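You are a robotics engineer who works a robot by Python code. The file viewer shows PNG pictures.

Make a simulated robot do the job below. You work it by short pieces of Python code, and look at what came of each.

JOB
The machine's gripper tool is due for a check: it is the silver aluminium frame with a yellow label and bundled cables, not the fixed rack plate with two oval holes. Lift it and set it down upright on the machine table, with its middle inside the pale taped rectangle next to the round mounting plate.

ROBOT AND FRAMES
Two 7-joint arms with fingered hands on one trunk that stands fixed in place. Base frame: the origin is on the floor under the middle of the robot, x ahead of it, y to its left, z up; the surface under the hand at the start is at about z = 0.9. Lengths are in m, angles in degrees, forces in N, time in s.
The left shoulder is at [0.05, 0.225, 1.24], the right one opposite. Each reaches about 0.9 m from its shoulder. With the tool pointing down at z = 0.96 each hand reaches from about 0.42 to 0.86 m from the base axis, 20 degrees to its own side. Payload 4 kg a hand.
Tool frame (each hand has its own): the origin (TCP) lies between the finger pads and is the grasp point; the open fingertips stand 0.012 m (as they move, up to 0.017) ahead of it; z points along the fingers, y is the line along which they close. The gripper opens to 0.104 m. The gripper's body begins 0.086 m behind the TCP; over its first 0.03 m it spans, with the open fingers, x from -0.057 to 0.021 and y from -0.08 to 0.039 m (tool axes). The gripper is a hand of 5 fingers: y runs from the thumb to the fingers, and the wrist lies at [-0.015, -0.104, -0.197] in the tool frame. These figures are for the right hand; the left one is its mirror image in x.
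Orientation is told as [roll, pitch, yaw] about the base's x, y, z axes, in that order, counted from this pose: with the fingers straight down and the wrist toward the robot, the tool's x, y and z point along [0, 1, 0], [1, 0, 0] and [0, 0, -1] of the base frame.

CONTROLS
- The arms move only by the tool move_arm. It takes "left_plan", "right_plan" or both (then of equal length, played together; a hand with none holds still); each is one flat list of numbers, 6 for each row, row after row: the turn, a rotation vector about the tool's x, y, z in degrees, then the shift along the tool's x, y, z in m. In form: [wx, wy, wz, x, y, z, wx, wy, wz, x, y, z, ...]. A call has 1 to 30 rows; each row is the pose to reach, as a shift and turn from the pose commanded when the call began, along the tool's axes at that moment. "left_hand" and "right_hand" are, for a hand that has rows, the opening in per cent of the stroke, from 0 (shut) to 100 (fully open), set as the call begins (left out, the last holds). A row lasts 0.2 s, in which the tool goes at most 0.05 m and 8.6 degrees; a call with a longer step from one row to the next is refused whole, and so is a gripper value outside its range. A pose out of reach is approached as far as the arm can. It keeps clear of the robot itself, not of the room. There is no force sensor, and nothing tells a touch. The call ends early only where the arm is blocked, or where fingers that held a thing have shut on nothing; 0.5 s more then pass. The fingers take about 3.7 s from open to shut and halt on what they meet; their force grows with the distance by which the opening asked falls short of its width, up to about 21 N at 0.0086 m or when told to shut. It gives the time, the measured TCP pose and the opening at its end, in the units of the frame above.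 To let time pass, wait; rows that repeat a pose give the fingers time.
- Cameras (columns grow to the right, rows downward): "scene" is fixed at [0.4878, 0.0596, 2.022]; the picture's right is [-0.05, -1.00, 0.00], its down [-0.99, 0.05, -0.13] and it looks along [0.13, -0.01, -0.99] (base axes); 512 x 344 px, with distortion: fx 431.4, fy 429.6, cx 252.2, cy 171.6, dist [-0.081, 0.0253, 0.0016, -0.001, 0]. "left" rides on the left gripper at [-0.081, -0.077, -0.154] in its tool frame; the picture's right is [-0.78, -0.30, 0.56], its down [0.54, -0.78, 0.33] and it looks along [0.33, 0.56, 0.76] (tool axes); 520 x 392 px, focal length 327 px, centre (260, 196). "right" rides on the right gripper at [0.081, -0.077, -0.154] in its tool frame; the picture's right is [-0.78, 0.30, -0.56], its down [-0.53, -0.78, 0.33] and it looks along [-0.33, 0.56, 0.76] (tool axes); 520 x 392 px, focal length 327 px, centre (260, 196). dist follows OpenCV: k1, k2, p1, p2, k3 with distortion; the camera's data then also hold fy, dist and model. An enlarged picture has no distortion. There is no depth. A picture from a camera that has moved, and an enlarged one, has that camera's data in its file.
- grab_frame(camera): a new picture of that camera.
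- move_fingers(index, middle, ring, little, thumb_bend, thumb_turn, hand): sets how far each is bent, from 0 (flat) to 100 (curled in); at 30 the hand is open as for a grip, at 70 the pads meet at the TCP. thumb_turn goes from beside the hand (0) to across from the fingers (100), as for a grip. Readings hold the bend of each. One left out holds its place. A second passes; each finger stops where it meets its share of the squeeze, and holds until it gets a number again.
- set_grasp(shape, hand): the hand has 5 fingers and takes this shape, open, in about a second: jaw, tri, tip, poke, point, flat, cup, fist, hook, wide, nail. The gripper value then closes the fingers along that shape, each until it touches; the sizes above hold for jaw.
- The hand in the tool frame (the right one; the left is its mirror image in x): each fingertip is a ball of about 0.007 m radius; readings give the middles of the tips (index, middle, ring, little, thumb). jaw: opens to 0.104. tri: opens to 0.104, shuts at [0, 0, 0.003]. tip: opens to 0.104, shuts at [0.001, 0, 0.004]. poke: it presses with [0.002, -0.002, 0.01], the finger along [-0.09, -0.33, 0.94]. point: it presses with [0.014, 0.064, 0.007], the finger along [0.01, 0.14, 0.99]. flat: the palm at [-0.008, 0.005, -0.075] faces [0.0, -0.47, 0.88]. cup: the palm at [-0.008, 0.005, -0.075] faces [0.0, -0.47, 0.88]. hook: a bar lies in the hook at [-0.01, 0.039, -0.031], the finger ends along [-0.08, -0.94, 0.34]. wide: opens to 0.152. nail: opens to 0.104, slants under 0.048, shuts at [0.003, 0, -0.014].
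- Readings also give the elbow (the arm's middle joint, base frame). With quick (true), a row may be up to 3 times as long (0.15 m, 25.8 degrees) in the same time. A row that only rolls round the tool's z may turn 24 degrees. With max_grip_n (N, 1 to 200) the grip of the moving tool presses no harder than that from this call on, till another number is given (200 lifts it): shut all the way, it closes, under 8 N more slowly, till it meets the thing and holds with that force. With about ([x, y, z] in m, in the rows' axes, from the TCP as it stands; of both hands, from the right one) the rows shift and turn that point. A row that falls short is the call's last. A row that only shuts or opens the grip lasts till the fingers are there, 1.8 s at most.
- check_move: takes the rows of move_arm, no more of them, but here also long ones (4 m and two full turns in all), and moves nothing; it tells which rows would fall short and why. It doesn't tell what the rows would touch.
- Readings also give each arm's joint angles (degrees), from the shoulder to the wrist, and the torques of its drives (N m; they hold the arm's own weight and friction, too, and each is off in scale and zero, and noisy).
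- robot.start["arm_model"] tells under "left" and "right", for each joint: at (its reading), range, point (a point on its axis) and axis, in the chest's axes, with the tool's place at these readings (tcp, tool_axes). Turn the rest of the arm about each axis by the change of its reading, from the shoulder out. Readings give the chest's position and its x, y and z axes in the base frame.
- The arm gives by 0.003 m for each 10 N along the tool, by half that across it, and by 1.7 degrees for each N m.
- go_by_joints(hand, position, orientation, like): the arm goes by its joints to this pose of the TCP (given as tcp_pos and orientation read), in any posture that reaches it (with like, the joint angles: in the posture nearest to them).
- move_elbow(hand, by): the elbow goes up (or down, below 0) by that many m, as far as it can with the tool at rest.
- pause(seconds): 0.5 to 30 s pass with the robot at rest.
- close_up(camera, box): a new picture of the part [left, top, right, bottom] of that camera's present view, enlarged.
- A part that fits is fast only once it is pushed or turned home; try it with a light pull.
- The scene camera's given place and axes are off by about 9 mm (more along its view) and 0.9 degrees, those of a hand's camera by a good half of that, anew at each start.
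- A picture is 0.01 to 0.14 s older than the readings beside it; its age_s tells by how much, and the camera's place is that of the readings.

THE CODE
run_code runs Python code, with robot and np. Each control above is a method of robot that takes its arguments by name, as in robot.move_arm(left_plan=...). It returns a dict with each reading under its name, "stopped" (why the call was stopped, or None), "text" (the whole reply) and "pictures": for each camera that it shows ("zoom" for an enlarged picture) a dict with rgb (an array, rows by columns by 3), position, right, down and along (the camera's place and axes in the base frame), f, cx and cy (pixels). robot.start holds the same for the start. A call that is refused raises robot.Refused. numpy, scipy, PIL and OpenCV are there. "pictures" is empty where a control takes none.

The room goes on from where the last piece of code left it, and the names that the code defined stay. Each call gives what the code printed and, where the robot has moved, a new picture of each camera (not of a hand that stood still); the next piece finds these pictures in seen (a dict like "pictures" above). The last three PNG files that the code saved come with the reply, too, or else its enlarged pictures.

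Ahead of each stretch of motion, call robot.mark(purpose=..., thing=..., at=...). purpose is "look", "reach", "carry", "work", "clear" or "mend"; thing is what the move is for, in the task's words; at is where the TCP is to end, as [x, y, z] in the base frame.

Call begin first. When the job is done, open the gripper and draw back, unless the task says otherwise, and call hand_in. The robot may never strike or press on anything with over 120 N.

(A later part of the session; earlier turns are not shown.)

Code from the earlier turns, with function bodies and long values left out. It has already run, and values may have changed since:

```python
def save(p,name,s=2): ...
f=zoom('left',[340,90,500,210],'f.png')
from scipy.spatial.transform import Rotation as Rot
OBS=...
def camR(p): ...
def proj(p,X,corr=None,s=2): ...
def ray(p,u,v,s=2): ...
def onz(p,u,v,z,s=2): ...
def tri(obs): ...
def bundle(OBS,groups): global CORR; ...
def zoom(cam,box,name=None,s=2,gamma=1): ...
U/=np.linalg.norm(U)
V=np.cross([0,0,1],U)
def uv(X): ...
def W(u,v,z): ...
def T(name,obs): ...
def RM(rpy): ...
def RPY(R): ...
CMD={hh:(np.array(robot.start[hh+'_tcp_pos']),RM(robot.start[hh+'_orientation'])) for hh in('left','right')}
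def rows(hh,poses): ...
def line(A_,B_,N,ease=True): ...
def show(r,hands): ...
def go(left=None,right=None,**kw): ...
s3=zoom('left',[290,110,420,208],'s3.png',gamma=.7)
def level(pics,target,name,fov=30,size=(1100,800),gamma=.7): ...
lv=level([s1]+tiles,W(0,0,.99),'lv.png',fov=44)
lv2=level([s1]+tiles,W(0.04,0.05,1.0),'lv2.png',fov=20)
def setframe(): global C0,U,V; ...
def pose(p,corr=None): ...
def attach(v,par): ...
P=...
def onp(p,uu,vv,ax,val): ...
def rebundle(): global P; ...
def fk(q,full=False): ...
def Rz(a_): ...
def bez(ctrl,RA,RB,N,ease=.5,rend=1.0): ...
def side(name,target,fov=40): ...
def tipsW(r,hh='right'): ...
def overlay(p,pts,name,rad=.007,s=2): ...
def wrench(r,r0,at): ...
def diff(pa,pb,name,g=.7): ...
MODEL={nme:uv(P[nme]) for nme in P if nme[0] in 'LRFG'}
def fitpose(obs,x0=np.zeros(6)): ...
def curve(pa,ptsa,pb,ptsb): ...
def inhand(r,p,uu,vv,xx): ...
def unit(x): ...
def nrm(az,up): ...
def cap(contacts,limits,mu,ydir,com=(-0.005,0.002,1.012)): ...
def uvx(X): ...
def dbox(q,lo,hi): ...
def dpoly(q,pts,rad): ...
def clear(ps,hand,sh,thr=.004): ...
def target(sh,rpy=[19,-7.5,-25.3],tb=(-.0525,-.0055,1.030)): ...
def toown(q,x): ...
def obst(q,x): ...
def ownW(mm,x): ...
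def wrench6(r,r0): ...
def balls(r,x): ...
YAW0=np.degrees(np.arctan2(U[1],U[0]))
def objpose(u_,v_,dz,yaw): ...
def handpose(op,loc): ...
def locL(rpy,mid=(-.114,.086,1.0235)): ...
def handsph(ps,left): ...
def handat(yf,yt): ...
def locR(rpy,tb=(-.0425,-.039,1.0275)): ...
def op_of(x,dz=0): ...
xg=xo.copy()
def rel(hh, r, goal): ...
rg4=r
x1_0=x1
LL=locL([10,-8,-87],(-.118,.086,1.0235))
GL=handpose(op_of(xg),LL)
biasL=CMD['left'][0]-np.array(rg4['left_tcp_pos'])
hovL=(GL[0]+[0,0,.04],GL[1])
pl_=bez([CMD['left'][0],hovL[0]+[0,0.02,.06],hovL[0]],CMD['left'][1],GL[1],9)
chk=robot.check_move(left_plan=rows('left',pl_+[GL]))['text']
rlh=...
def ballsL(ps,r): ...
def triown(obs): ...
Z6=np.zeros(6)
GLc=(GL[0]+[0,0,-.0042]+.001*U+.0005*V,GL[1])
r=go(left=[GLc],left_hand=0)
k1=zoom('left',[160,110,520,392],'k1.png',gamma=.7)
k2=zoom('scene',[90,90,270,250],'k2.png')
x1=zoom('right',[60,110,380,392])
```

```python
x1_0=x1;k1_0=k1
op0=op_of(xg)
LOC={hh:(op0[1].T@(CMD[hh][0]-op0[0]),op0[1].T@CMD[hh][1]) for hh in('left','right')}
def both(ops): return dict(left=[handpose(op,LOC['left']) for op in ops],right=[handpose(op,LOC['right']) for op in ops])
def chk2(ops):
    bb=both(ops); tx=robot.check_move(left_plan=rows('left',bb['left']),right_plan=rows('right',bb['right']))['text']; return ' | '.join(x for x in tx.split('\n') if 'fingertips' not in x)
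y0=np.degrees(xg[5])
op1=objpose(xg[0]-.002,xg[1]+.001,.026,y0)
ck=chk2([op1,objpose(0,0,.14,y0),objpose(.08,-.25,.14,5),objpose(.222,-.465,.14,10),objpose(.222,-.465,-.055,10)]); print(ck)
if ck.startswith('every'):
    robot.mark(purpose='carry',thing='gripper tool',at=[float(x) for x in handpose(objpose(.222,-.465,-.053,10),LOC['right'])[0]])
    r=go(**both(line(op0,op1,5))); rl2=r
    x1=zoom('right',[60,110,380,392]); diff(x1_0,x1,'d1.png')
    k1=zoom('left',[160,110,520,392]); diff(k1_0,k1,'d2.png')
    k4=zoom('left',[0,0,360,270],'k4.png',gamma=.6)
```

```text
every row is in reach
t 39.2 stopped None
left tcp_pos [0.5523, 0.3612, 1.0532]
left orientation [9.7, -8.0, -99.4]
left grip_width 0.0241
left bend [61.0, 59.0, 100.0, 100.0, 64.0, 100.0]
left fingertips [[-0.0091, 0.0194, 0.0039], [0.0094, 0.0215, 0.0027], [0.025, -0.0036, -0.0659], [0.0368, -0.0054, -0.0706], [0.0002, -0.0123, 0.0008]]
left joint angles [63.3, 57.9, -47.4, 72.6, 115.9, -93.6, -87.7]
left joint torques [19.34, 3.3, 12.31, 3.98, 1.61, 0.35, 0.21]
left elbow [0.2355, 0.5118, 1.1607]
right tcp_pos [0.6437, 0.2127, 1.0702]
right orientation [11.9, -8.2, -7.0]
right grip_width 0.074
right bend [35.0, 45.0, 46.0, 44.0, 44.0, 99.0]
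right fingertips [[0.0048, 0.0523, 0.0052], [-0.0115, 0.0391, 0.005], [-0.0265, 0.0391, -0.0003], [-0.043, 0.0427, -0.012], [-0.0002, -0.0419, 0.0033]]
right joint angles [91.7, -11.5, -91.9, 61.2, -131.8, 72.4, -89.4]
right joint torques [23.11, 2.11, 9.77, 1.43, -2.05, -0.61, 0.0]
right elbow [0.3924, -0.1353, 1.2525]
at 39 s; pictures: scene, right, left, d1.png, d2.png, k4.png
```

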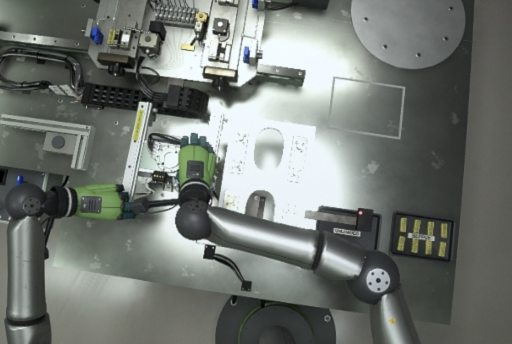

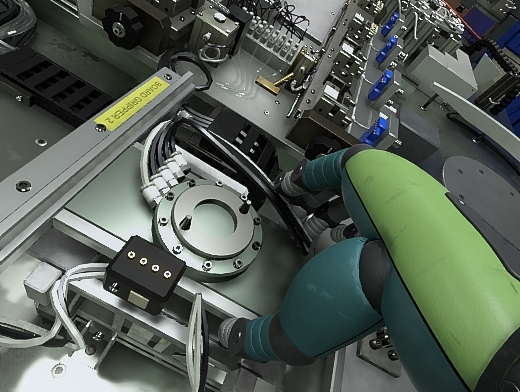

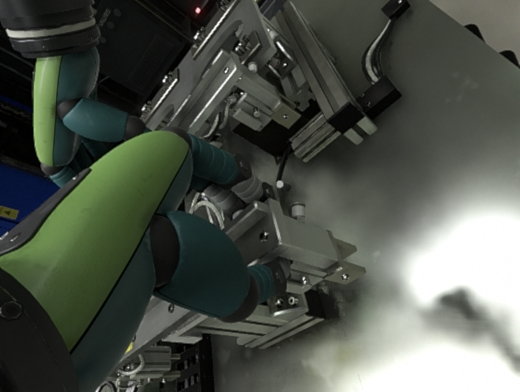

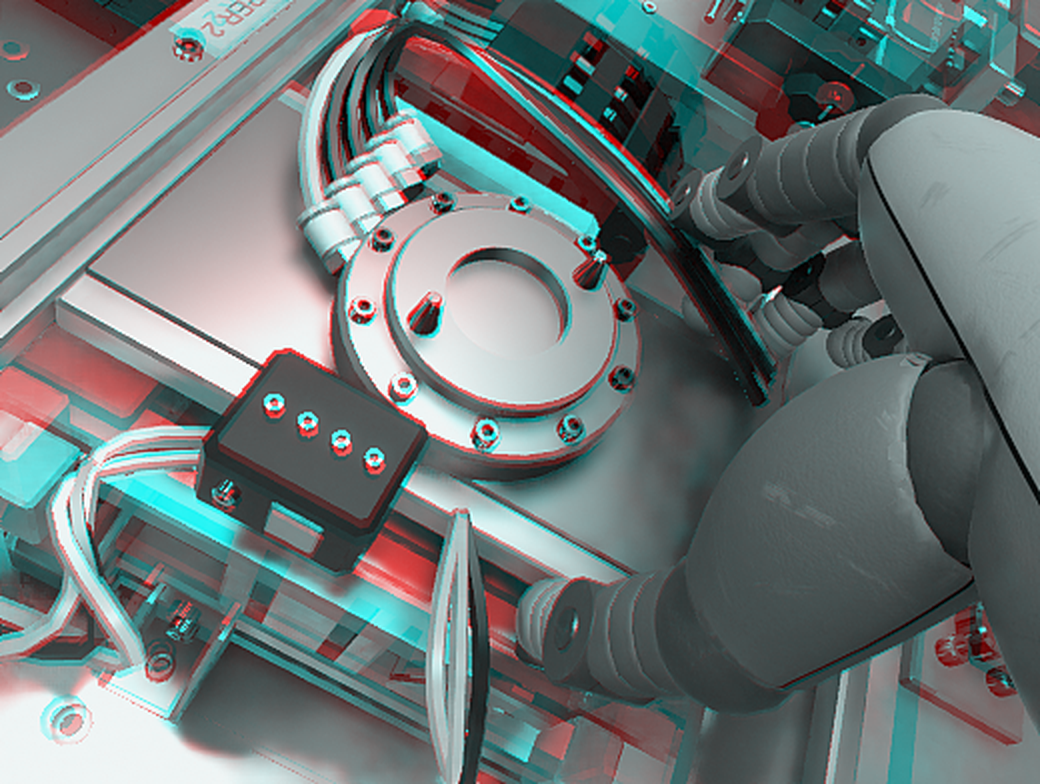

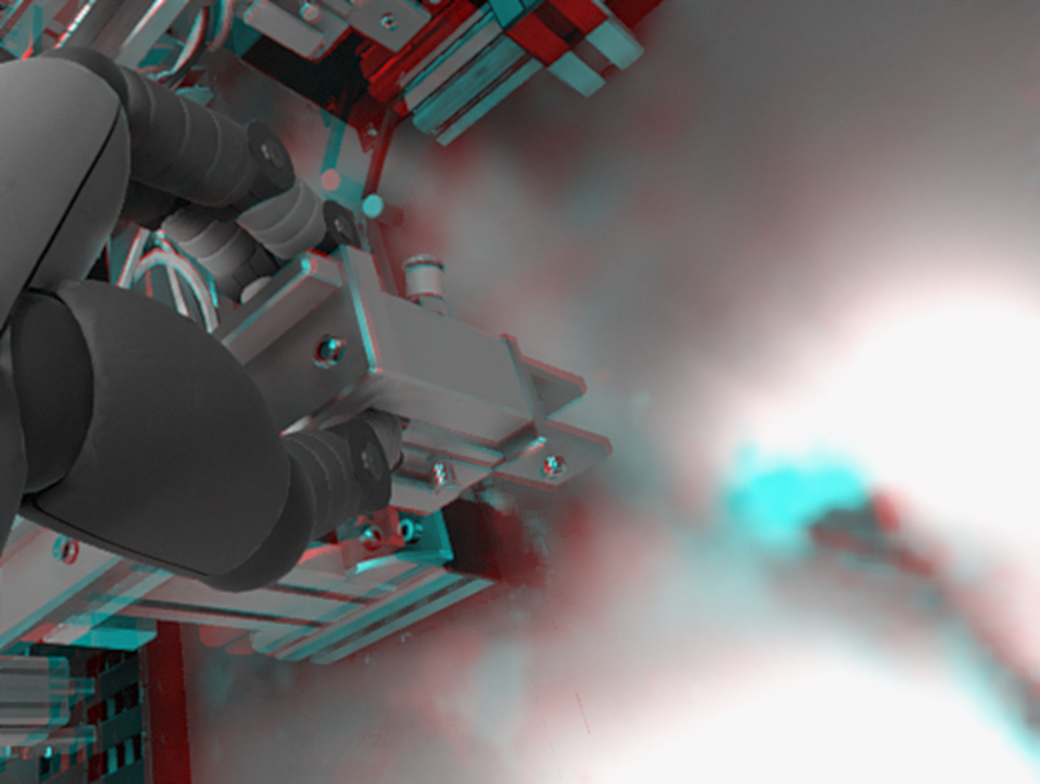

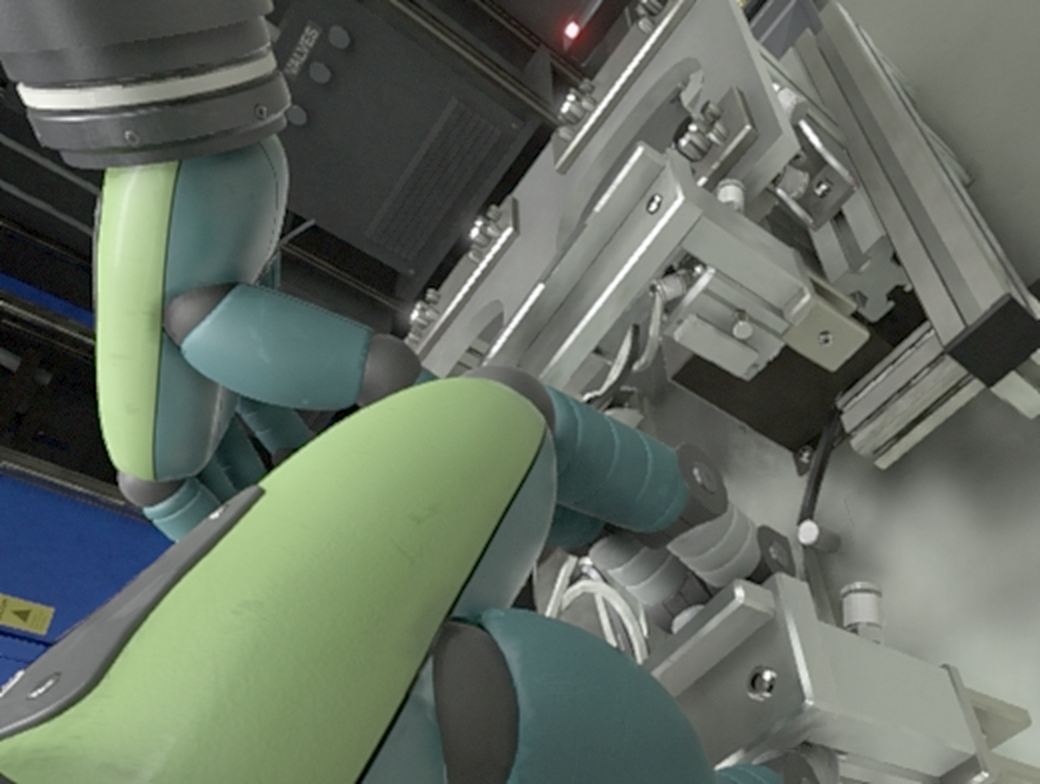

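```python
from scipy.ndimage import gaussian_filter1d
way=np.array([[xg[0]-.002,xg[1]+.001,.026],[0.002,.004,.145],[0.045,-.24,.15],[.222,-.465,.14],[.222,-.465,-.02]])
sl=np.r_[0,np.cumsum(np.linalg.norm(np.diff(way,axis=0),axis=1))]; ss=np.linspace(0,sl[-1],801)
pts=np.array([np.interp(ss,sl,way[:,w]) for w in range(3)]).T
pad=np.r_[2*pts[0]-pts[200:0:-1],pts,2*pts[-1]-pts[-2:-202:-1]]; pts=gaussian_filter1d(pad,20,axis=0)[200:-200]
N=30; spd=np.minimum(1,np.minimum(np.arange(1,N+1)/4,np.arange(N,0,-1)/4)); tt=np.cumsum(spd)/spd.sum()
opsC=[];Q=[]
for t in tt:
    q=pts[int(round(t*800))]; fr=np.clip((-q[1])/.465,0,1); yw=y0+(10-y0)*fr
    opsC.append(objpose(*q,yw));Q.append(np.r_[q,yw])
Q=np.array(Q); print(np.c_[Q,np.r_[0,np.linalg.norm(np.diff(Q[:,:3],axis=0),axis=1)]].round(3))
print(chk2(opsC))
# heights of the fixture parts near the way
T('fixture knob',[(lv,413,185),(f,131,62)])
fx=zoom('scene',[180,20,330,120],'fx.png')
```

```text
[[ 7.000e-03  0.000e+00  3.300e-02 -9.910e-01  0.000e+00]
 [ 7.000e-03  1.000e-03  4.800e-02 -9.910e-01  1.500e-02]
 [ 6.000e-03  2.000e-03  7.100e-02 -9.910e-01  2.200e-02]
 [ 4.000e-03  2.000e-03  1.010e-01 -9.910e-01  3.000e-02]
 [ 3.000e-03  0.000e+00  1.290e-01 -9.910e-01  2.800e-02]
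 [ 5.000e-03 -1.400e-02  1.430e-01 -6.530e-01  2.100e-02]
 [ 1.000e-02 -4.200e-02  1.460e-01 -1.000e-03  2.800e-02]
 [ 1.500e-02 -7.200e-02  1.470e-01  7.070e-01  3.000e-02]
 [ 2.000e-02 -1.010e-01  1.470e-01  1.394e+00  2.900e-02]
 [ 2.600e-02 -1.310e-01  1.480e-01  2.104e+00  3.100e-02]
 [ 3.100e-02 -1.600e-01  1.480e-01  2.790e+00  2.900e-02]
 [ 3.600e-02 -1.900e-01  1.490e-01  3.500e+00  3.100e-02]
 [ 4.200e-02 -2.200e-01  1.490e-01  4.202e+00  3.000e-02]
 [ 5.300e-02 -2.460e-01  1.490e-01  4.832e+00  2.900e-02]
 [ 7.000e-02 -2.710e-01  1.490e-01  5.418e+00  3.000e-02]
 [ 8.800e-02 -2.950e-01  1.480e-01  5.986e+00  3.000e-02]
 [ 1.070e-01 -3.180e-01  1.470e-01  6.533e+00  2.900e-02]
 [ 1.250e-01 -3.420e-01  1.450e-01  7.099e+00  3.100e-02]
 [ 1.440e-01 -3.660e-01  1.440e-01  7.666e+00  3.100e-02]
 [ 1.630e-01 -3.890e-01  1.430e-01  8.213e+00  2.900e-02]
 [ 1.810e-01 -4.130e-01  1.420e-01  8.779e+00  3.100e-02]
 [ 1.990e-01 -4.360e-01  1.410e-01  9.321e+00  2.900e-02]
 [ 2.150e-01 -4.560e-01  1.350e-01  9.790e+00  2.600e-02]
 [ 2.210e-01 -4.640e-01  1.140e-01  9.980e+00  2.300e-02]
 [ 2.220e-01 -4.650e-01  8.600e-02  1.000e+01  2.800e-02]
 [ 2.220e-01 -4.650e-01  5.500e-02  1.000e+01  3.000e-02]
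 [ 2.220e-01 -4.650e-01  2.500e-02  1.000e+01  3.100e-02]
 [ 2.220e-01 -4.650e-01  2.000e-03  1.000e+01  2.200e-02]
 [ 2.220e-01 -4.650e-01 -1.300e-02  1.000e+01  1.500e-02]
 [ 2.220e-01 -4.650e-01 -2.000e-02  1.000e+01  7.000e-03]]
every row is in reach
fixture knob [ 0.2098 -0.0744  1.0029] [0.3, 0.6]
at 39 s; pictures: scene, fx.png
```

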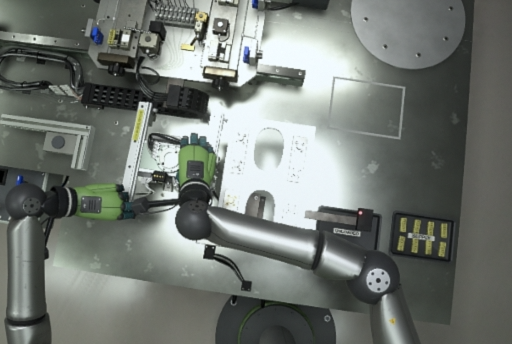

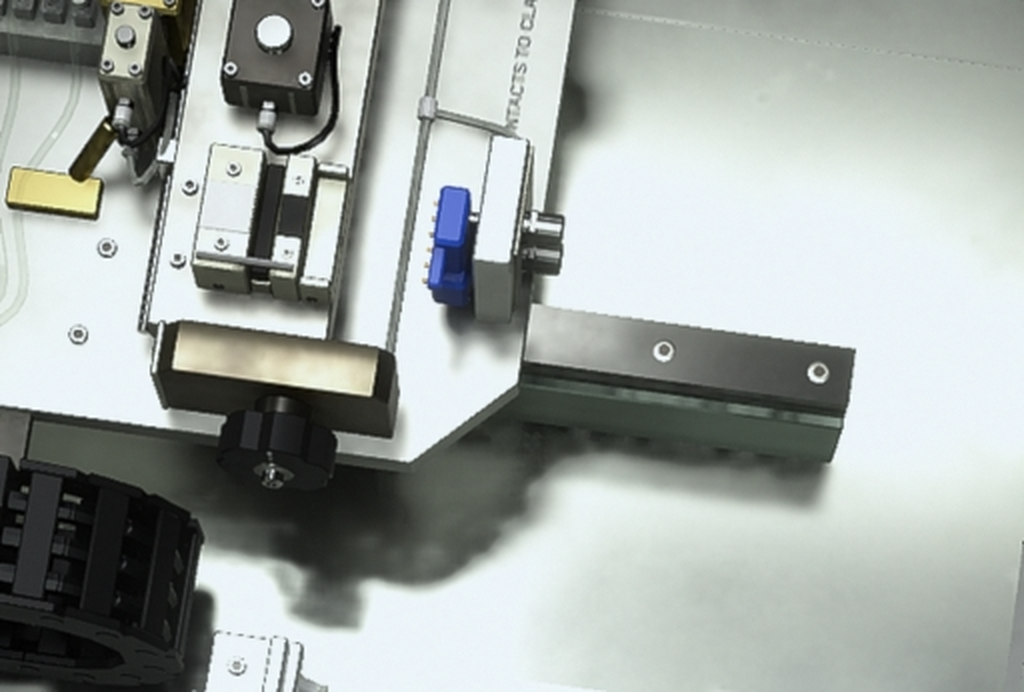

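```python
iend=np.where((pts[:,2]<.07)&(pts[:,1]<-.4))[0][0]
N=27; spd=np.minimum(1,np.minimum(np.arange(1,N+1)/4,np.arange(N,0,-1)/3)); tt=np.cumsum(spd)/spd.sum()
opsC=[]
for t in tt:
    q=pts[int(round(t*iend))]; opsC.append(objpose(*q,y0+(10-y0)*np.clip(-q[1]/.465,0,1)))
ck=chk2(opsC); print(ck,q)
if ck.startswith('every'):
    x1_1=x1;k1_1=k1
    r=go(**both(opsC)); rc=r
    print(CMD['left'][0],CMD['right'][0])
    x1=zoom('right',[60,110,380,392]); diff(x1_1,x1,'d1.png')
    k1=zoom('left',[160,110,520,392]); diff(k1_1,k1,'d2.png')
    sc=zoom('scene',[250,20,490,200],'sc.png')
```

```text
every row is in reach [ 0.22199944 -0.46499929  0.06948   ]
t 45.1 stopped None
left tcp_pos [0.6507, -0.1589, 1.0989]
left orientation [9.7, -7.6, -88.2]
left grip_width 0.0241
left bend [61.0, 59.0, 100.0, 100.0, 64.0, 100.0]
left fingertips [[-0.0091, 0.0194, 0.0039], [0.0105, 0.0219, 0.0036], [0.025, -0.0036, -0.0659], [0.0368, -0.0054, -0.0706], [0.0014, -0.012, 0.0019]]
left joint angles [85.1, -1.1, -69.8, 50.1, 95.7, -62.4, -45.8]
left joint torques [26.51, -1.5, 12.37, 4.44, 0.95, 1.47, 0.16]
left elbow [0.4011, 0.2015, 1.2152]
right tcp_pos [0.7716, -0.286, 1.1134]
right orientation [12.0, -8.4, 3.8]
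right grip_width 0.0759
right bend [35.0, 45.0, 46.0, 44.0, 43.0, 99.0]
right fingertips [[0.0064, 0.0523, 0.0046], [-0.0115, 0.0391, 0.005], [-0.028, 0.0392, -0.0003], [-0.043, 0.0427, -0.012], [0.0001, -0.0413, 0.0036]]
right joint angles [89.5, 40.9, -80.2, 60.6, -97.2, 51.3, -160.6]
right joint torques [24.16, 1.28, 11.16, 2.83, -0.16, -2.55, -0.04]
right elbow [0.3287, -0.4399, 1.2405]

[ 0.64989394 -0.15846668  1.09755701] [ 0.76952692 -0.28751558  1.11309704]
at 45 s; pictures: scene, right, left, d1.png, d2.png, sc.png
```

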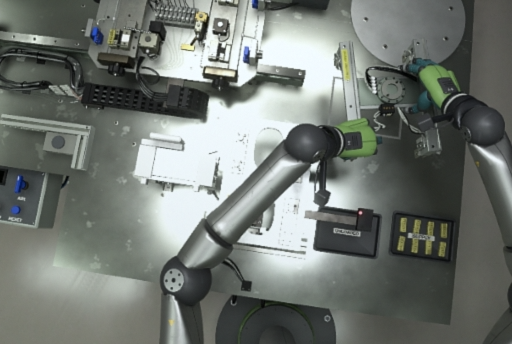

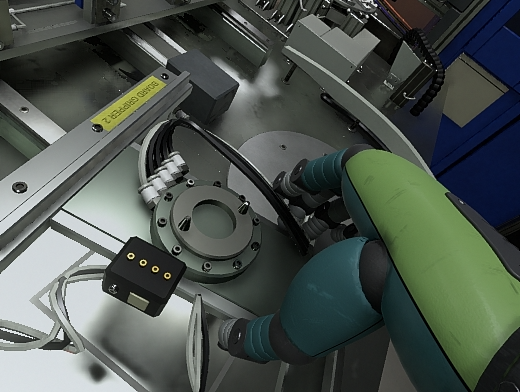

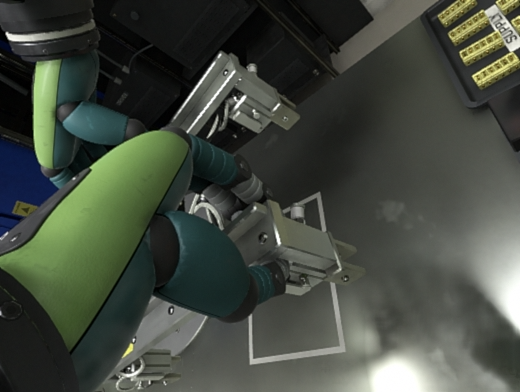

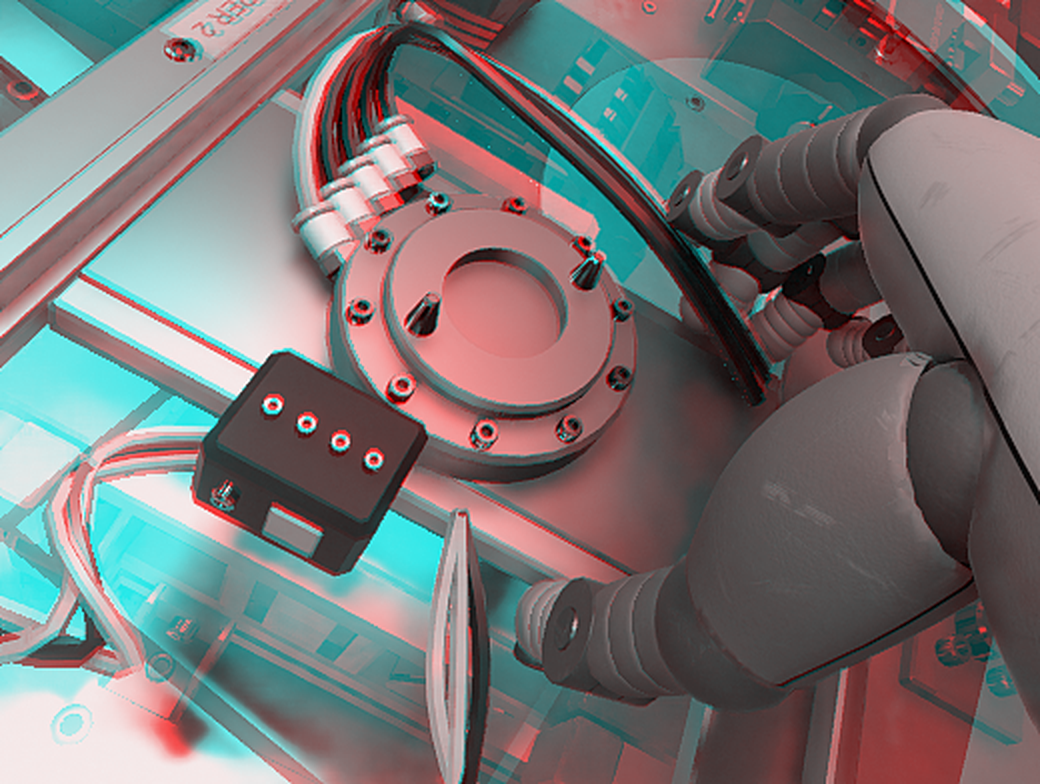

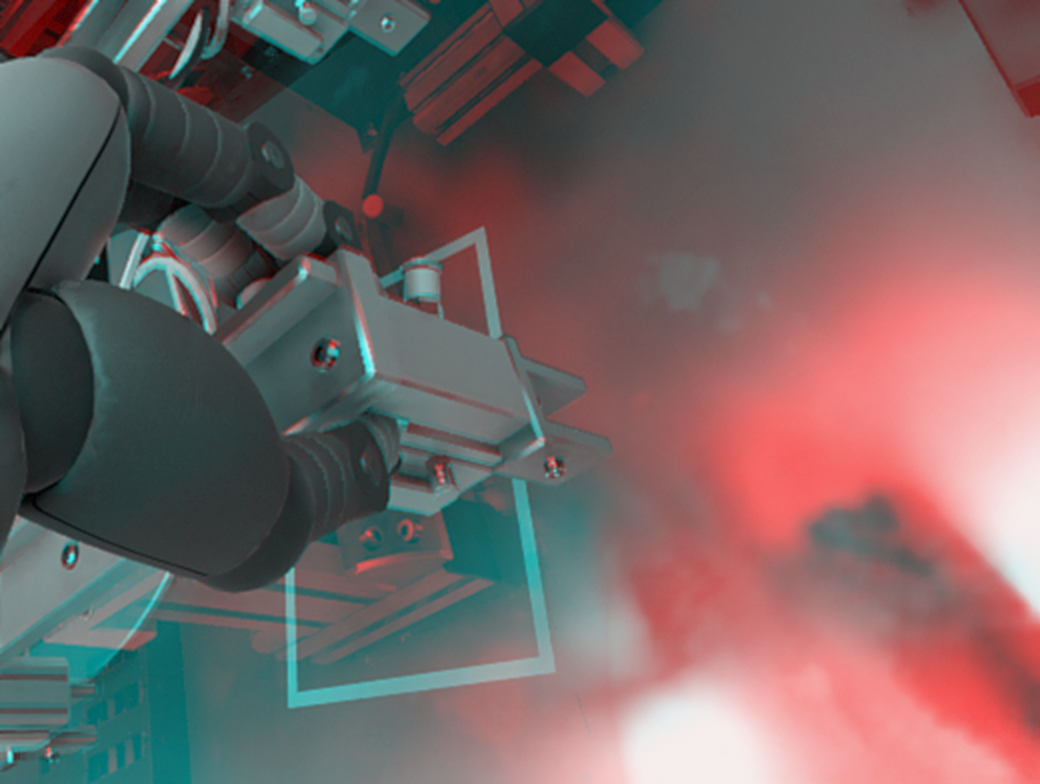

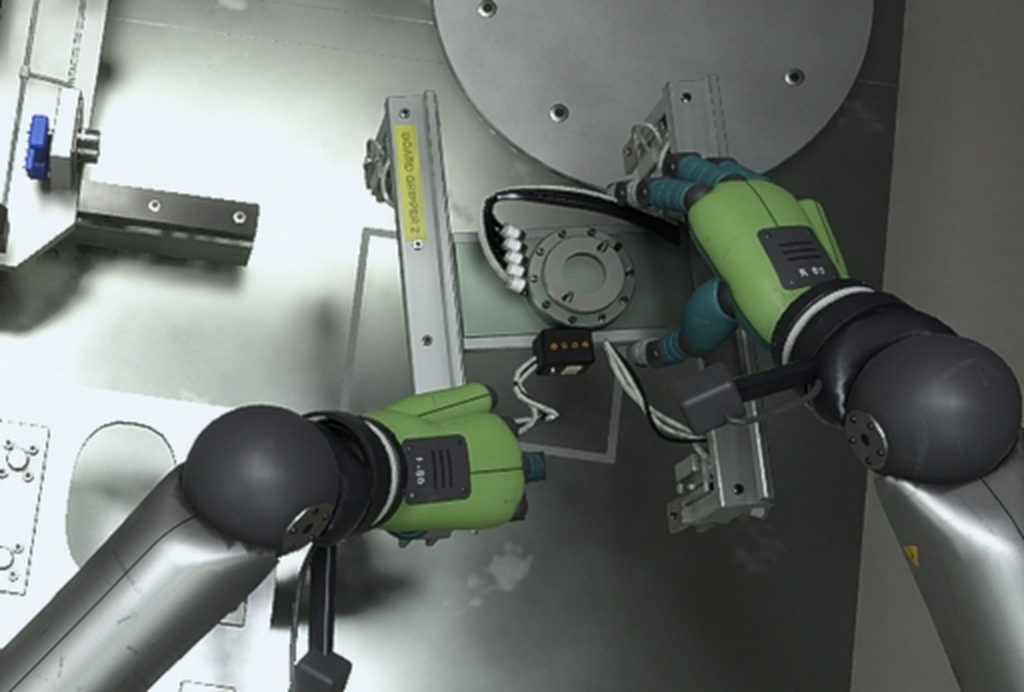

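```python
for nme,xy in dict(T1=(290,708),T4=(554,671),T3=(484,227)).items():
    print(nme,proj(k1,P[nme]).round(0),xy,uv(tri(OBS[nme]+[(k1,)+xy])),onp(k1,*xy,'z',.8944))
obsR=[('L2',x1,176,49),('G1',x1,272,404),('G4',x1,372,459),('F2',x1,622,309),('F3',x1,619,376),('F4',x1,568,428),('F5',x1,484,432),('F6',x1,400,387),('F7',x1,358,311),('F8',x1,513,205),('F9',x1,436,203)]
obsS=[('L1',sc,404,112),('L2',sc,418,244),('L3',sc,427,340),('R1',sc,686,97),('R4',sc,738,489),('G1',sc,554,345),('G4',sc,585,344)]
obsL=[('L4',k1,325,352),('L3',k1,69,554)]
x00=np.array([.222,-.465,.07,0,0,.17])
for ob in (obsR,obsS+obsL,obsS+obsL+obsR): xc,OC=fitpose(ob,x00)
for mm in [(.126,-.09,.948),(.126,-.07,.948),(.126,.1,.948),(-.135,.1,.948),(-.135,-.09,.948),(-.006,0,1)]:
    q=uv(OC(mm)); print(mm,q,round(np.hypot(q[0]-.5367,q[1]+.5506)-.164,4))
sc2=zoom('scene',[385,30,445,80],'sc2.png',gamma=.8)
print(proj(sc2,OC((.126,-.07,.948))),proj(sc2,OC((.106,-.07,.948))))
```

```text
T1 [290. 703.] (290, 708) [ 0.325  -0.3613  0.8942] [ 0.3249 -0.3598  0.8944]
T4 [558. 665.] (554, 671) [ 0.1749 -0.3616  0.8966] [ 0.1773 -0.3605  0.8944]
T3 [486. 221.] (484, 227) [ 0.1767 -0.5617  0.8925] [ 0.1771 -0.5591  0.8944]
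shift [ 0.2263 -0.4624  0.0672] rot [-0.58  3.62 11.33] res 2.8
shift [ 0.2261 -0.4625  0.0668] rot [-1.61  3.09 10.76] res 3.7
shift [ 0.2271 -0.4624  0.0664] rot [-1.09  2.76 11.1 ] res 4.7
(0.126, -0.09, 0.948) [ 0.3639 -0.5286  1.0096] 0.0102
(0.126, -0.07, 0.948) [ 0.3601 -0.5089  1.0093] 0.0175
(0.126, 0.1, 0.948) [ 0.3273 -0.3421  1.0069] 0.1315
(-0.135, 0.1, 0.948) [ 0.0715 -0.3922  1.0198] 0.3274
(-0.135, -0.09, 0.948) [ 0.1081 -0.5786  1.0225] 0.2655
(-0.006, 0, 1) [ 0.2196 -0.4644  1.0668] 0.1646
[321.95766572 358.27909353] [333.76270392 457.89256891]
at 45 s; pictures: sc2.png
```

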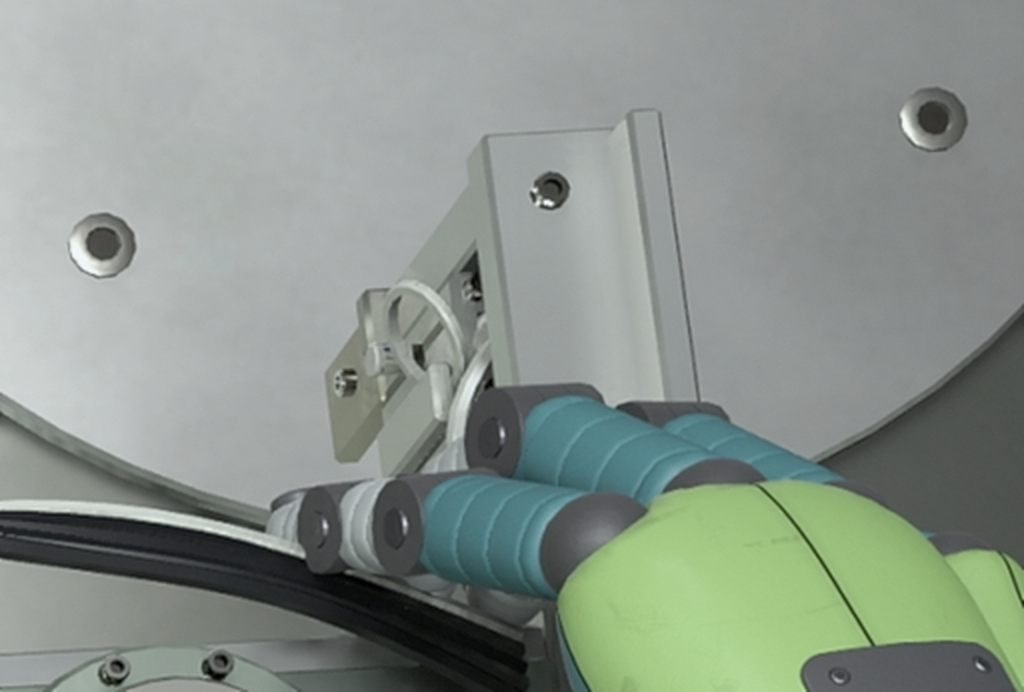

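```python
Rc=Rz(YAW0)@Rot.from_rotvec(xc[3:]).as_matrix(); zc=Rc[:,2]; rvl=np.cross(zc,[0,0,1])*.8; print(np.degrees(rvl))
fc_=OC((-.005,.005,.948)); drop=fc_[2]-.8944+.001; print(drop)
spd=np.array([1,2,3,3,3,2.6,2,1.3,.8,.5,.35]); tt=np.cumsum(spd)/spd.sum()
def lower(hh):
    out=[]
    for t in tt:
        dR=Rot.from_rotvec(rvl*min(1,t/.8)).as_matrix(); out.append((fc_+dR@(CMD[hh][0]-fc_)-[0,0,drop*t],dR@CMD[hh][1]))
    return out
lo=dict(left=lower('left'),right=lower('right'))
B_,rb=handsph(lo['left'][-1],True); print('rack clearance',(dbox(uvx(B_),[-.175,-.3175,.89],[.141,-.119,1.033])-rb).min(),(dbox(uvx(B_),[-.12,-.30,.89],[.12,-.135,1.047])-rb).min())
tx=robot.check_move(left_plan=rows('left',lo['left']),right_plan=rows('right',lo['right']))['text']; print(tx)
if tx.startswith('every'):
    x1_2=x1;k1_2=k1
    r=go(**lo); rd=r; print(CMD['left'][0],CMD['right'][0])
    x1=zoom('right',[60,110,380,392]); diff(x1_2,x1,'d1.png')
    k5=zoom('left',[60,30,520,392],'k5.png',gamma=.7)
    sc=zoom('scene',[280,30,460,170],'sc.png')
```

```text
[ 0.63983149 -2.28050587  0.        ]
0.12131802849490314
rack clearance 0.02982945850887587 0.027941056187444864
every row is in reach
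left fingertips at the last pose, as now bent (base frame): [[0.64, -0.179, 0.969], [0.659, -0.181, 0.975], [0.658, -0.146, 1.041], [0.669, -0.144, 1.048], [0.649, -0.147, 0.97]]
right fingertips at the last pose, as now bent (base frame): [[0.816, -0.277, 0.998], [0.805, -0.294, 0.992], [0.806, -0.312, 0.993], [0.809, -0.329, 1.002], [0.724, -0.289, 0.98]]
t 47.8 stopped None
left tcp_pos [0.6469, -0.1605, 0.973]
left orientation [12.1, -7.2, -88.7]
left grip_width 0.0236
left bend [62.0, 59.0, 100.0, 100.0, 64.0, 100.0]
left fingertips [[-0.0086, 0.0176, 0.0034], [0.0105, 0.0219, 0.0036], [0.025, -0.0036, -0.0659], [0.0368, -0.0054, -0.0706], [0.0014, -0.012, 0.0019]]
left joint angles [73.8, 0.0, -73.6, 52.0, 90.4, -52.2, -50.4]
left joint torques [25.6, -2.36, 11.3, 4.96, 0.6, 1.43, 0.25]
left elbow [0.3869, 0.2071, 1.1462]
right tcp_pos [0.7652, -0.2875, 0.9921]
right orientation [12.4, -10.6, 3.6]
right grip_width 0.0751
right bend [35.0, 45.0, 45.0, 45.0, 43.0, 99.0]
right fingertips [[0.0038, 0.0519, 0.0045], [-0.0115, 0.0391, 0.005], [-0.0268, 0.0393, 0.0012], [-0.043, 0.0427, -0.012], [0.0001, -0.0413, 0.0036]]
right joint angles [78.0, 42.7, -82.1, 63.4, -102.3, 37.0, -157.9]
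right joint torques [23.9, 3.4, 11.83, 3.36, -0.2, -2.42, -0.02]
right elbow [0.3158, -0.4482, 1.1875]

[ 0.64666784 -0.15937181  0.97264366] [ 0.7656164  -0.28861274  0.99149002]
at 48 s; pictures: scene, right, left, d1.png, k5.png, sc.png
```

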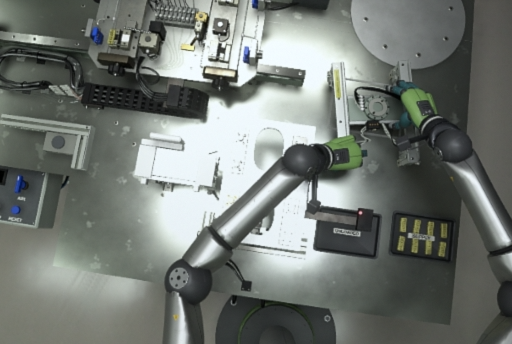

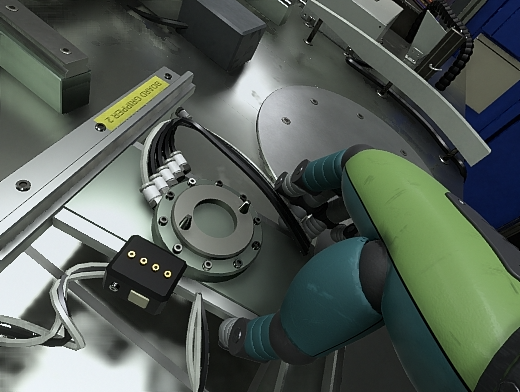

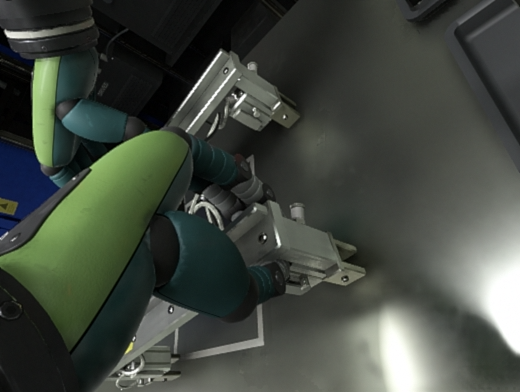

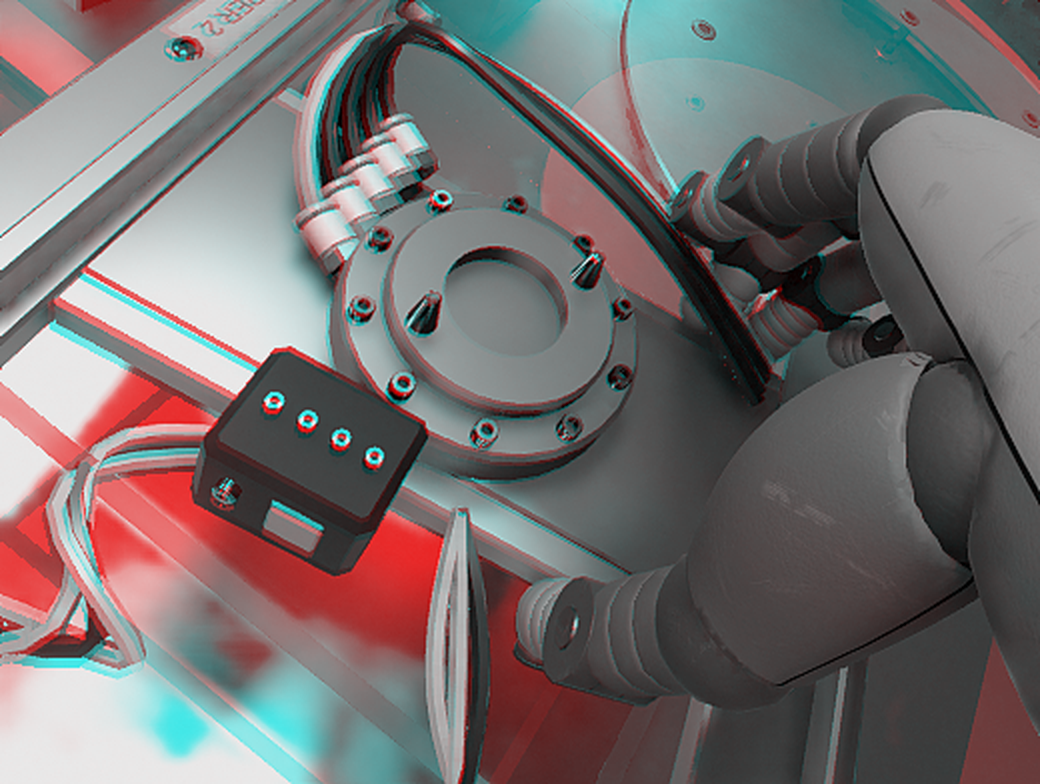

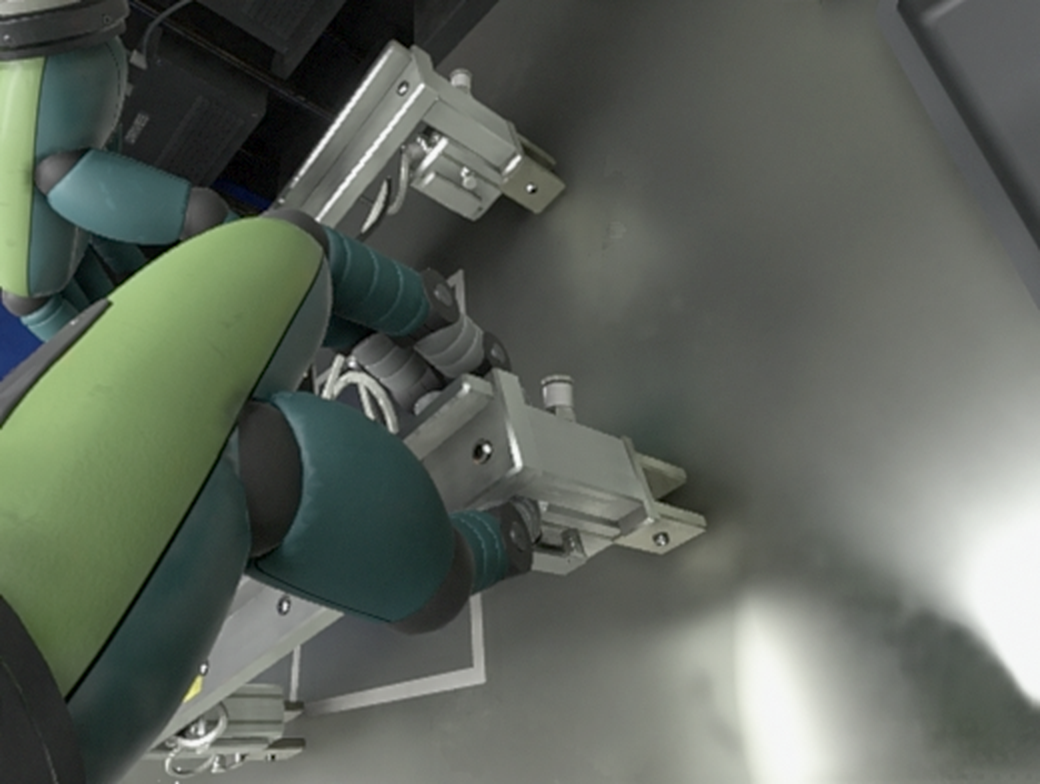

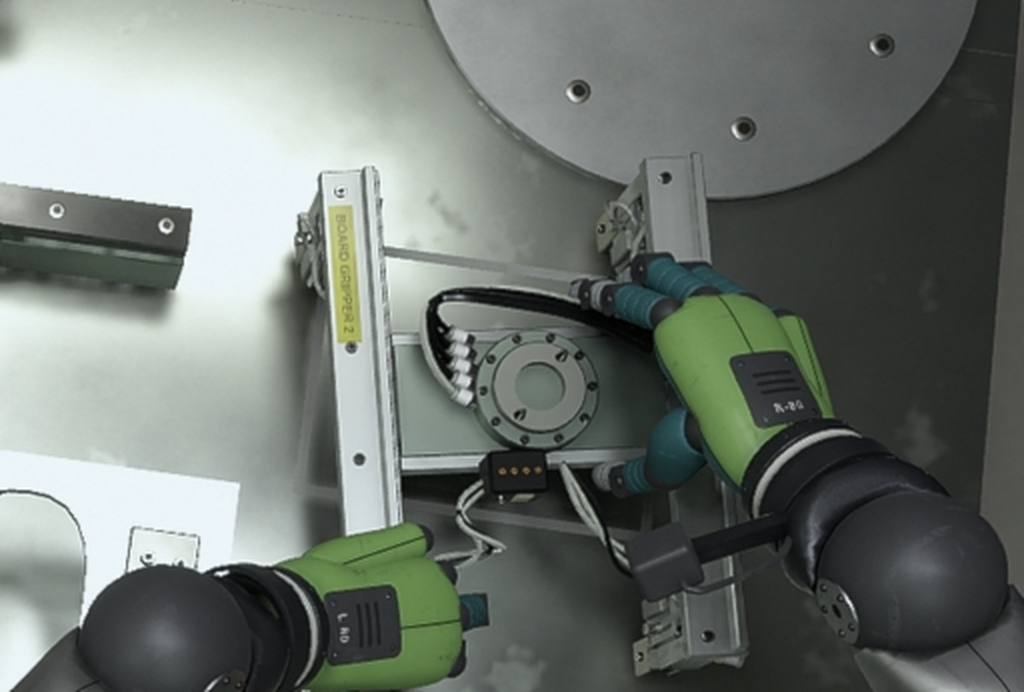

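```python
for it in range(3):
    r=go(left=[(CMD['left'][0]-[0,0,.003],CMD['left'][1])],right=[(CMD['right'][0]-[0,0,.003],CMD['right'][1])])
    dsum=rd['left_joint torques'][0]+rd['right_joint torques'][0]-r['left_joint torques'][0]-r['right_joint torques'][0]; print('relief Nm',dsum)
    if dsum>5: break
rs=r
k5=zoom('left',[60,30,520,392],'k5.png',gamma=.7)
sc=zoom('scene',[280,30,460,170],'sc.png')
```

```text
t 48.3 stopped None
left tcp_pos [0.6481, -0.1583, 0.9707]
left orientation [12.1, -7.1, -88.5]
left grip_width 0.024
left bend [62.0, 59.0, 100.0, 100.0, 64.0, 100.0]
left fingertips [[-0.0086, 0.0176, 0.0034], [0.0088, 0.0218, 0.003], [0.025, -0.0036, -0.0659], [0.0368, -0.0054, -0.0706], [0.0014, -0.012, 0.0019]]
left joint angles [73.7, 0.1, -73.7, 52.1, 90.3, -52.0, -50.3]
left joint torques [25.58, -2.86, 10.53, 4.91, 0.58, 1.06, 0.25]
left elbow [0.3869, 0.2093, 1.1503]
right tcp_pos [0.7643, -0.2847, 0.9909]
right orientation [12.3, -10.8, 3.7]
right grip_width 0.0745
right bend [35.0, 45.0, 46.0, 45.0, 43.0, 99.0]
right fingertips [[0.0055, 0.0522, 0.0046], [-0.0115, 0.0391, 0.005], [-0.0268, 0.0393, 0.0012], [-0.043, 0.0427, -0.012], [0.0001, -0.0413, 0.0036]]
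right joint angles [77.7, 42.7, -82.1, 63.5, -102.7, 36.5, -157.6]
right joint torques [22.47, 3.18, 10.87, 3.34, -0.18, -2.24, -0.05]
right elbow [0.3167, -0.4491, 1.1872]

relief Nm 1.4500000000000028
t 48.9 stopped None
left tcp_pos [0.648, -0.1583, 0.9705]
left orientation [12.2, -7.1, -88.4]
left grip_width 0.0242
left bend [62.0, 60.0, 100.0, 100.0, 64.0, 100.0]
left fingertips [[-0.0086, 0.0176, 0.0034], [0.0091, 0.0214, 0.0028], [0.025, -0.0036, -0.0659], [0.0368, -0.0054, -0.0706], [0.0005, -0.0121, 0.0018]]
left joint angles [73.7, 0.0, -73.6, 51.9, 90.2, -52.0, -50.3]
left joint torques [22.25, -2.87, 8.94, 4.22, 0.51, 0.77, 0.16]
left elbow [0.3876, 0.2071, 1.1468]
right tcp_pos [0.764, -0.2848, 0.9904]
right orientation [12.2, -11.0, 3.6]
right grip_width 0.0749
right bend [35.0, 45.0, 46.0, 45.0, 43.0, 99.0]
right fingertips [[0.005, 0.0523, 0.0041], [-0.0115, 0.0391, 0.005], [-0.0268, 0.0393, 0.0012], [-0.043, 0.0427, -0.012], [0.0001, -0.0413, 0.0036]]
right joint angles [77.6, 42.8, -82.1, 63.5, -102.7, 36.2, -157.6]
right joint torques [19.07, 2.74, 8.42, 3.15, -0.18, -1.27, -0.12]
right elbow [0.3176, -0.446, 1.1853]

relief Nm 8.18
at 49 s; pictures: scene, k5.png, sc.png
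```

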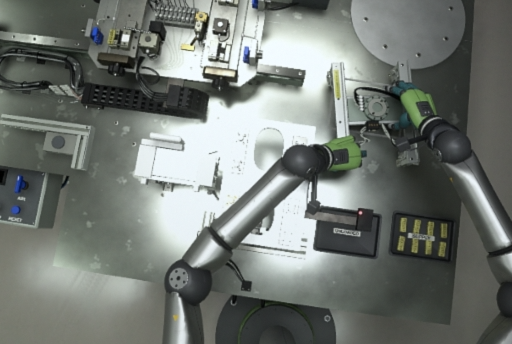

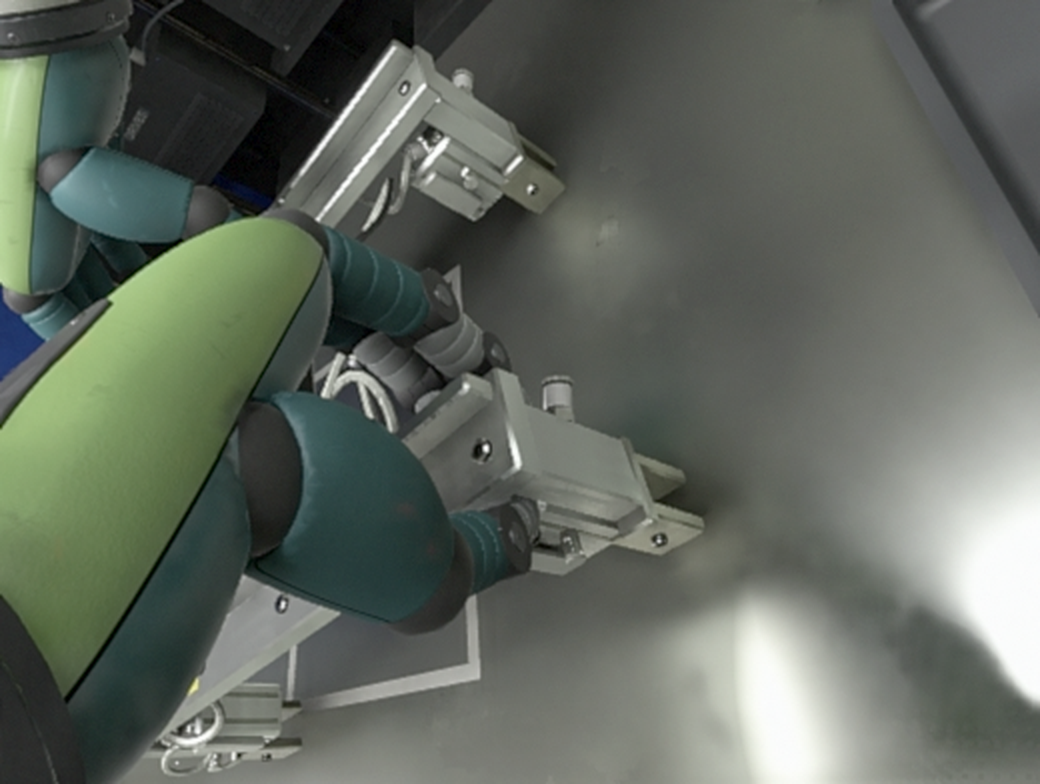

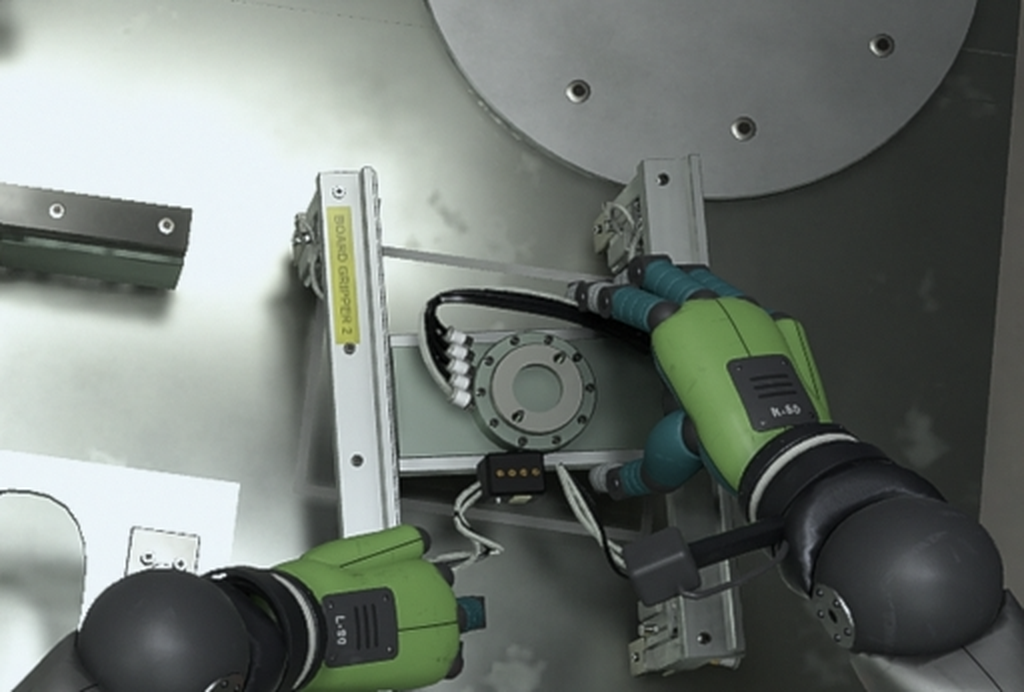

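```python
oL=(CMD['left'][0]+[0,0,.0035],CMD['left'][1]); oR=(CMD['right'][0]+[0,0,.0035],CMD['right'][1])
eL=(np.array([.57,-.02,1.19]),RM([5,-5,-65])); eR=(np.array([.62,-.37,1.19]),RM([5,-5,0]))
retL=bez([oL[0],oL[0]+[0,0,.12],oL[0]+[0,0,.2],eL[0]],oL[1],oL[1],10); retR=bez([oR[0],oR[0]+[0,-.004,.12],oR[0]+[0,0,.19],eR[0]],oR[1],oR[1],10)
def lateturn(path,RB):
    RA=path[0][1]; rv=Rot.from_matrix(RA.T@RB).as_rotvec(); n_=len(path)
    return [(p,RA@Rot.from_rotvec(rv*max(0,(w-2)/(n_-3))).as_matrix()) for w,(p,_) in enumerate(path)]
retL=lateturn(retL,eL[1]);retR=lateturn(retR,eR[1])
tx=robot.check_move(left_plan=rows('left',retL),right_plan=rows('right',retR))['text']; print(tx)
if tx.startswith('every'):
    robot.mark(purpose='clear',thing='gripper tool',at=[float(x) for x in eR[0]])
    r=go(left=[oL]*7,right=[oR]*7,left_hand=56,right_hand=72)
    okL=r['left_fingertips'][4][1]<-.029 and min(r['left_fingertips'][w][1] for w in(0,1))>.029
    okR=r['right_fingertips'][4][1]<-.05 and min(r['right_fingertips'][w][1] for w in(0,1,2))>.056
    print(okL,okR)
    if okL and okR: r=go(left=retL,right=retR)
    sc3=zoom('scene',[280,30,460,170],'sc3.png')
```

```text
every row is in reach
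left fingertips at the last pose, as now bent (base frame): [[0.571, -0.04, 1.187], [0.588, -0.035, 1.19], [0.584, -0.003, 1.258], [0.594, 0.003, 1.263], [0.567, -0.009, 1.188]]
right fingertips at the last pose, as now bent (base frame): [[0.672, -0.363, 1.191], [0.659, -0.379, 1.188], [0.659, -0.395, 1.19], [0.661, -0.412, 1.202], [0.578, -0.368, 1.183]]
t 50.8 stopped None
left tcp_pos [0.648, -0.1585, 0.9704]
left orientation [12.2, -7.3, -88.4]
left grip_width 0.0575
left bend [48.0, 48.0, 95.0, 97.0, 49.0, 100.0]
left fingertips [[-0.0085, 0.0361, 0.0045], [0.0101, 0.0361, 0.0034], [0.0249, -0.0071, -0.0556], [0.0357, -0.0078, -0.0615], [0.0004, -0.0379, 0.0019]]
left joint angles [73.5, 0.0, -73.5, 52.0, 90.3, -52.0, -50.5]
left joint torques [23.0, -2.22, 8.85, 4.12, 0.07, 0.76, 0.18]
left elbow [0.387, 0.2056, 1.1475]
right tcp_pos [0.7637, -0.2866, 0.9896]
right orientation [12.2, -11.0, 3.6]
right grip_width 0.1085
right bend [28.0, 28.0, 28.0, 28.0, 24.0, 97.0]
right fingertips [[0.0063, 0.0631, 0.0015], [-0.011, 0.0622, 0.003], [-0.0267, 0.0619, -0.0009], [-0.0431, 0.0586, -0.0215], [0.0, -0.0619, 0.0006]]
right joint angles [77.6, 42.6, -82.1, 63.2, -102.6, 36.2, -157.8]
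right joint torques [20.1, 1.67, 9.12, 3.25, 0.25, -1.12, 0.03]
right elbow [0.3125, -0.4463, 1.1841]

True True
t 53.3 stopped None
left tcp_pos [0.5707, -0.0192, 1.1888]
left orientation [4.9, -5.2, -65.2]
left grip_width 0.0575
left bend [48.0, 48.0, 95.0, 96.0, 49.0, 100.0]
left fingertips [[-0.0085, 0.0361, 0.0045], [0.0101, 0.0361, 0.0034], [0.0249, -0.0071, -0.0556], [0.0357, -0.0078, -0.0615], [0.0004, -0.0379, 0.0019]]
left joint angles [92.7, 26.4, -71.0, 91.1, 88.4, -68.0, -0.9]
left joint torques [20.37, -1.45, 11.08, 1.68, -0.33, 0.81, 0.15]
left elbow [0.3718, 0.3644, 1.2621]
right tcp_pos [0.6197, -0.3692, 1.1895]
right orientation [4.9, -5.2, 0.1]
right grip_width 0.1084
right bend [29.0, 28.0, 28.0, 28.0, 36.0, 97.0]
right fingertips [[0.0056, 0.0611, 0.0007], [-0.011, 0.0622, 0.003], [-0.0267, 0.0619, -0.0009], [-0.0431, 0.0586, -0.0215], [0.0, -0.0619, 0.0006]]
right joint angles [99.8, 65.0, -80.6, 92.6, -101.1, 68.8, -149.4]
right joint torques [15.09, -1.75, 10.01, 1.92, -0.01, -0.89, 0.01]
right elbow [0.2123, -0.5338, 1.272]
at 53 s; pictures: scene, right, left, sc3.png
```

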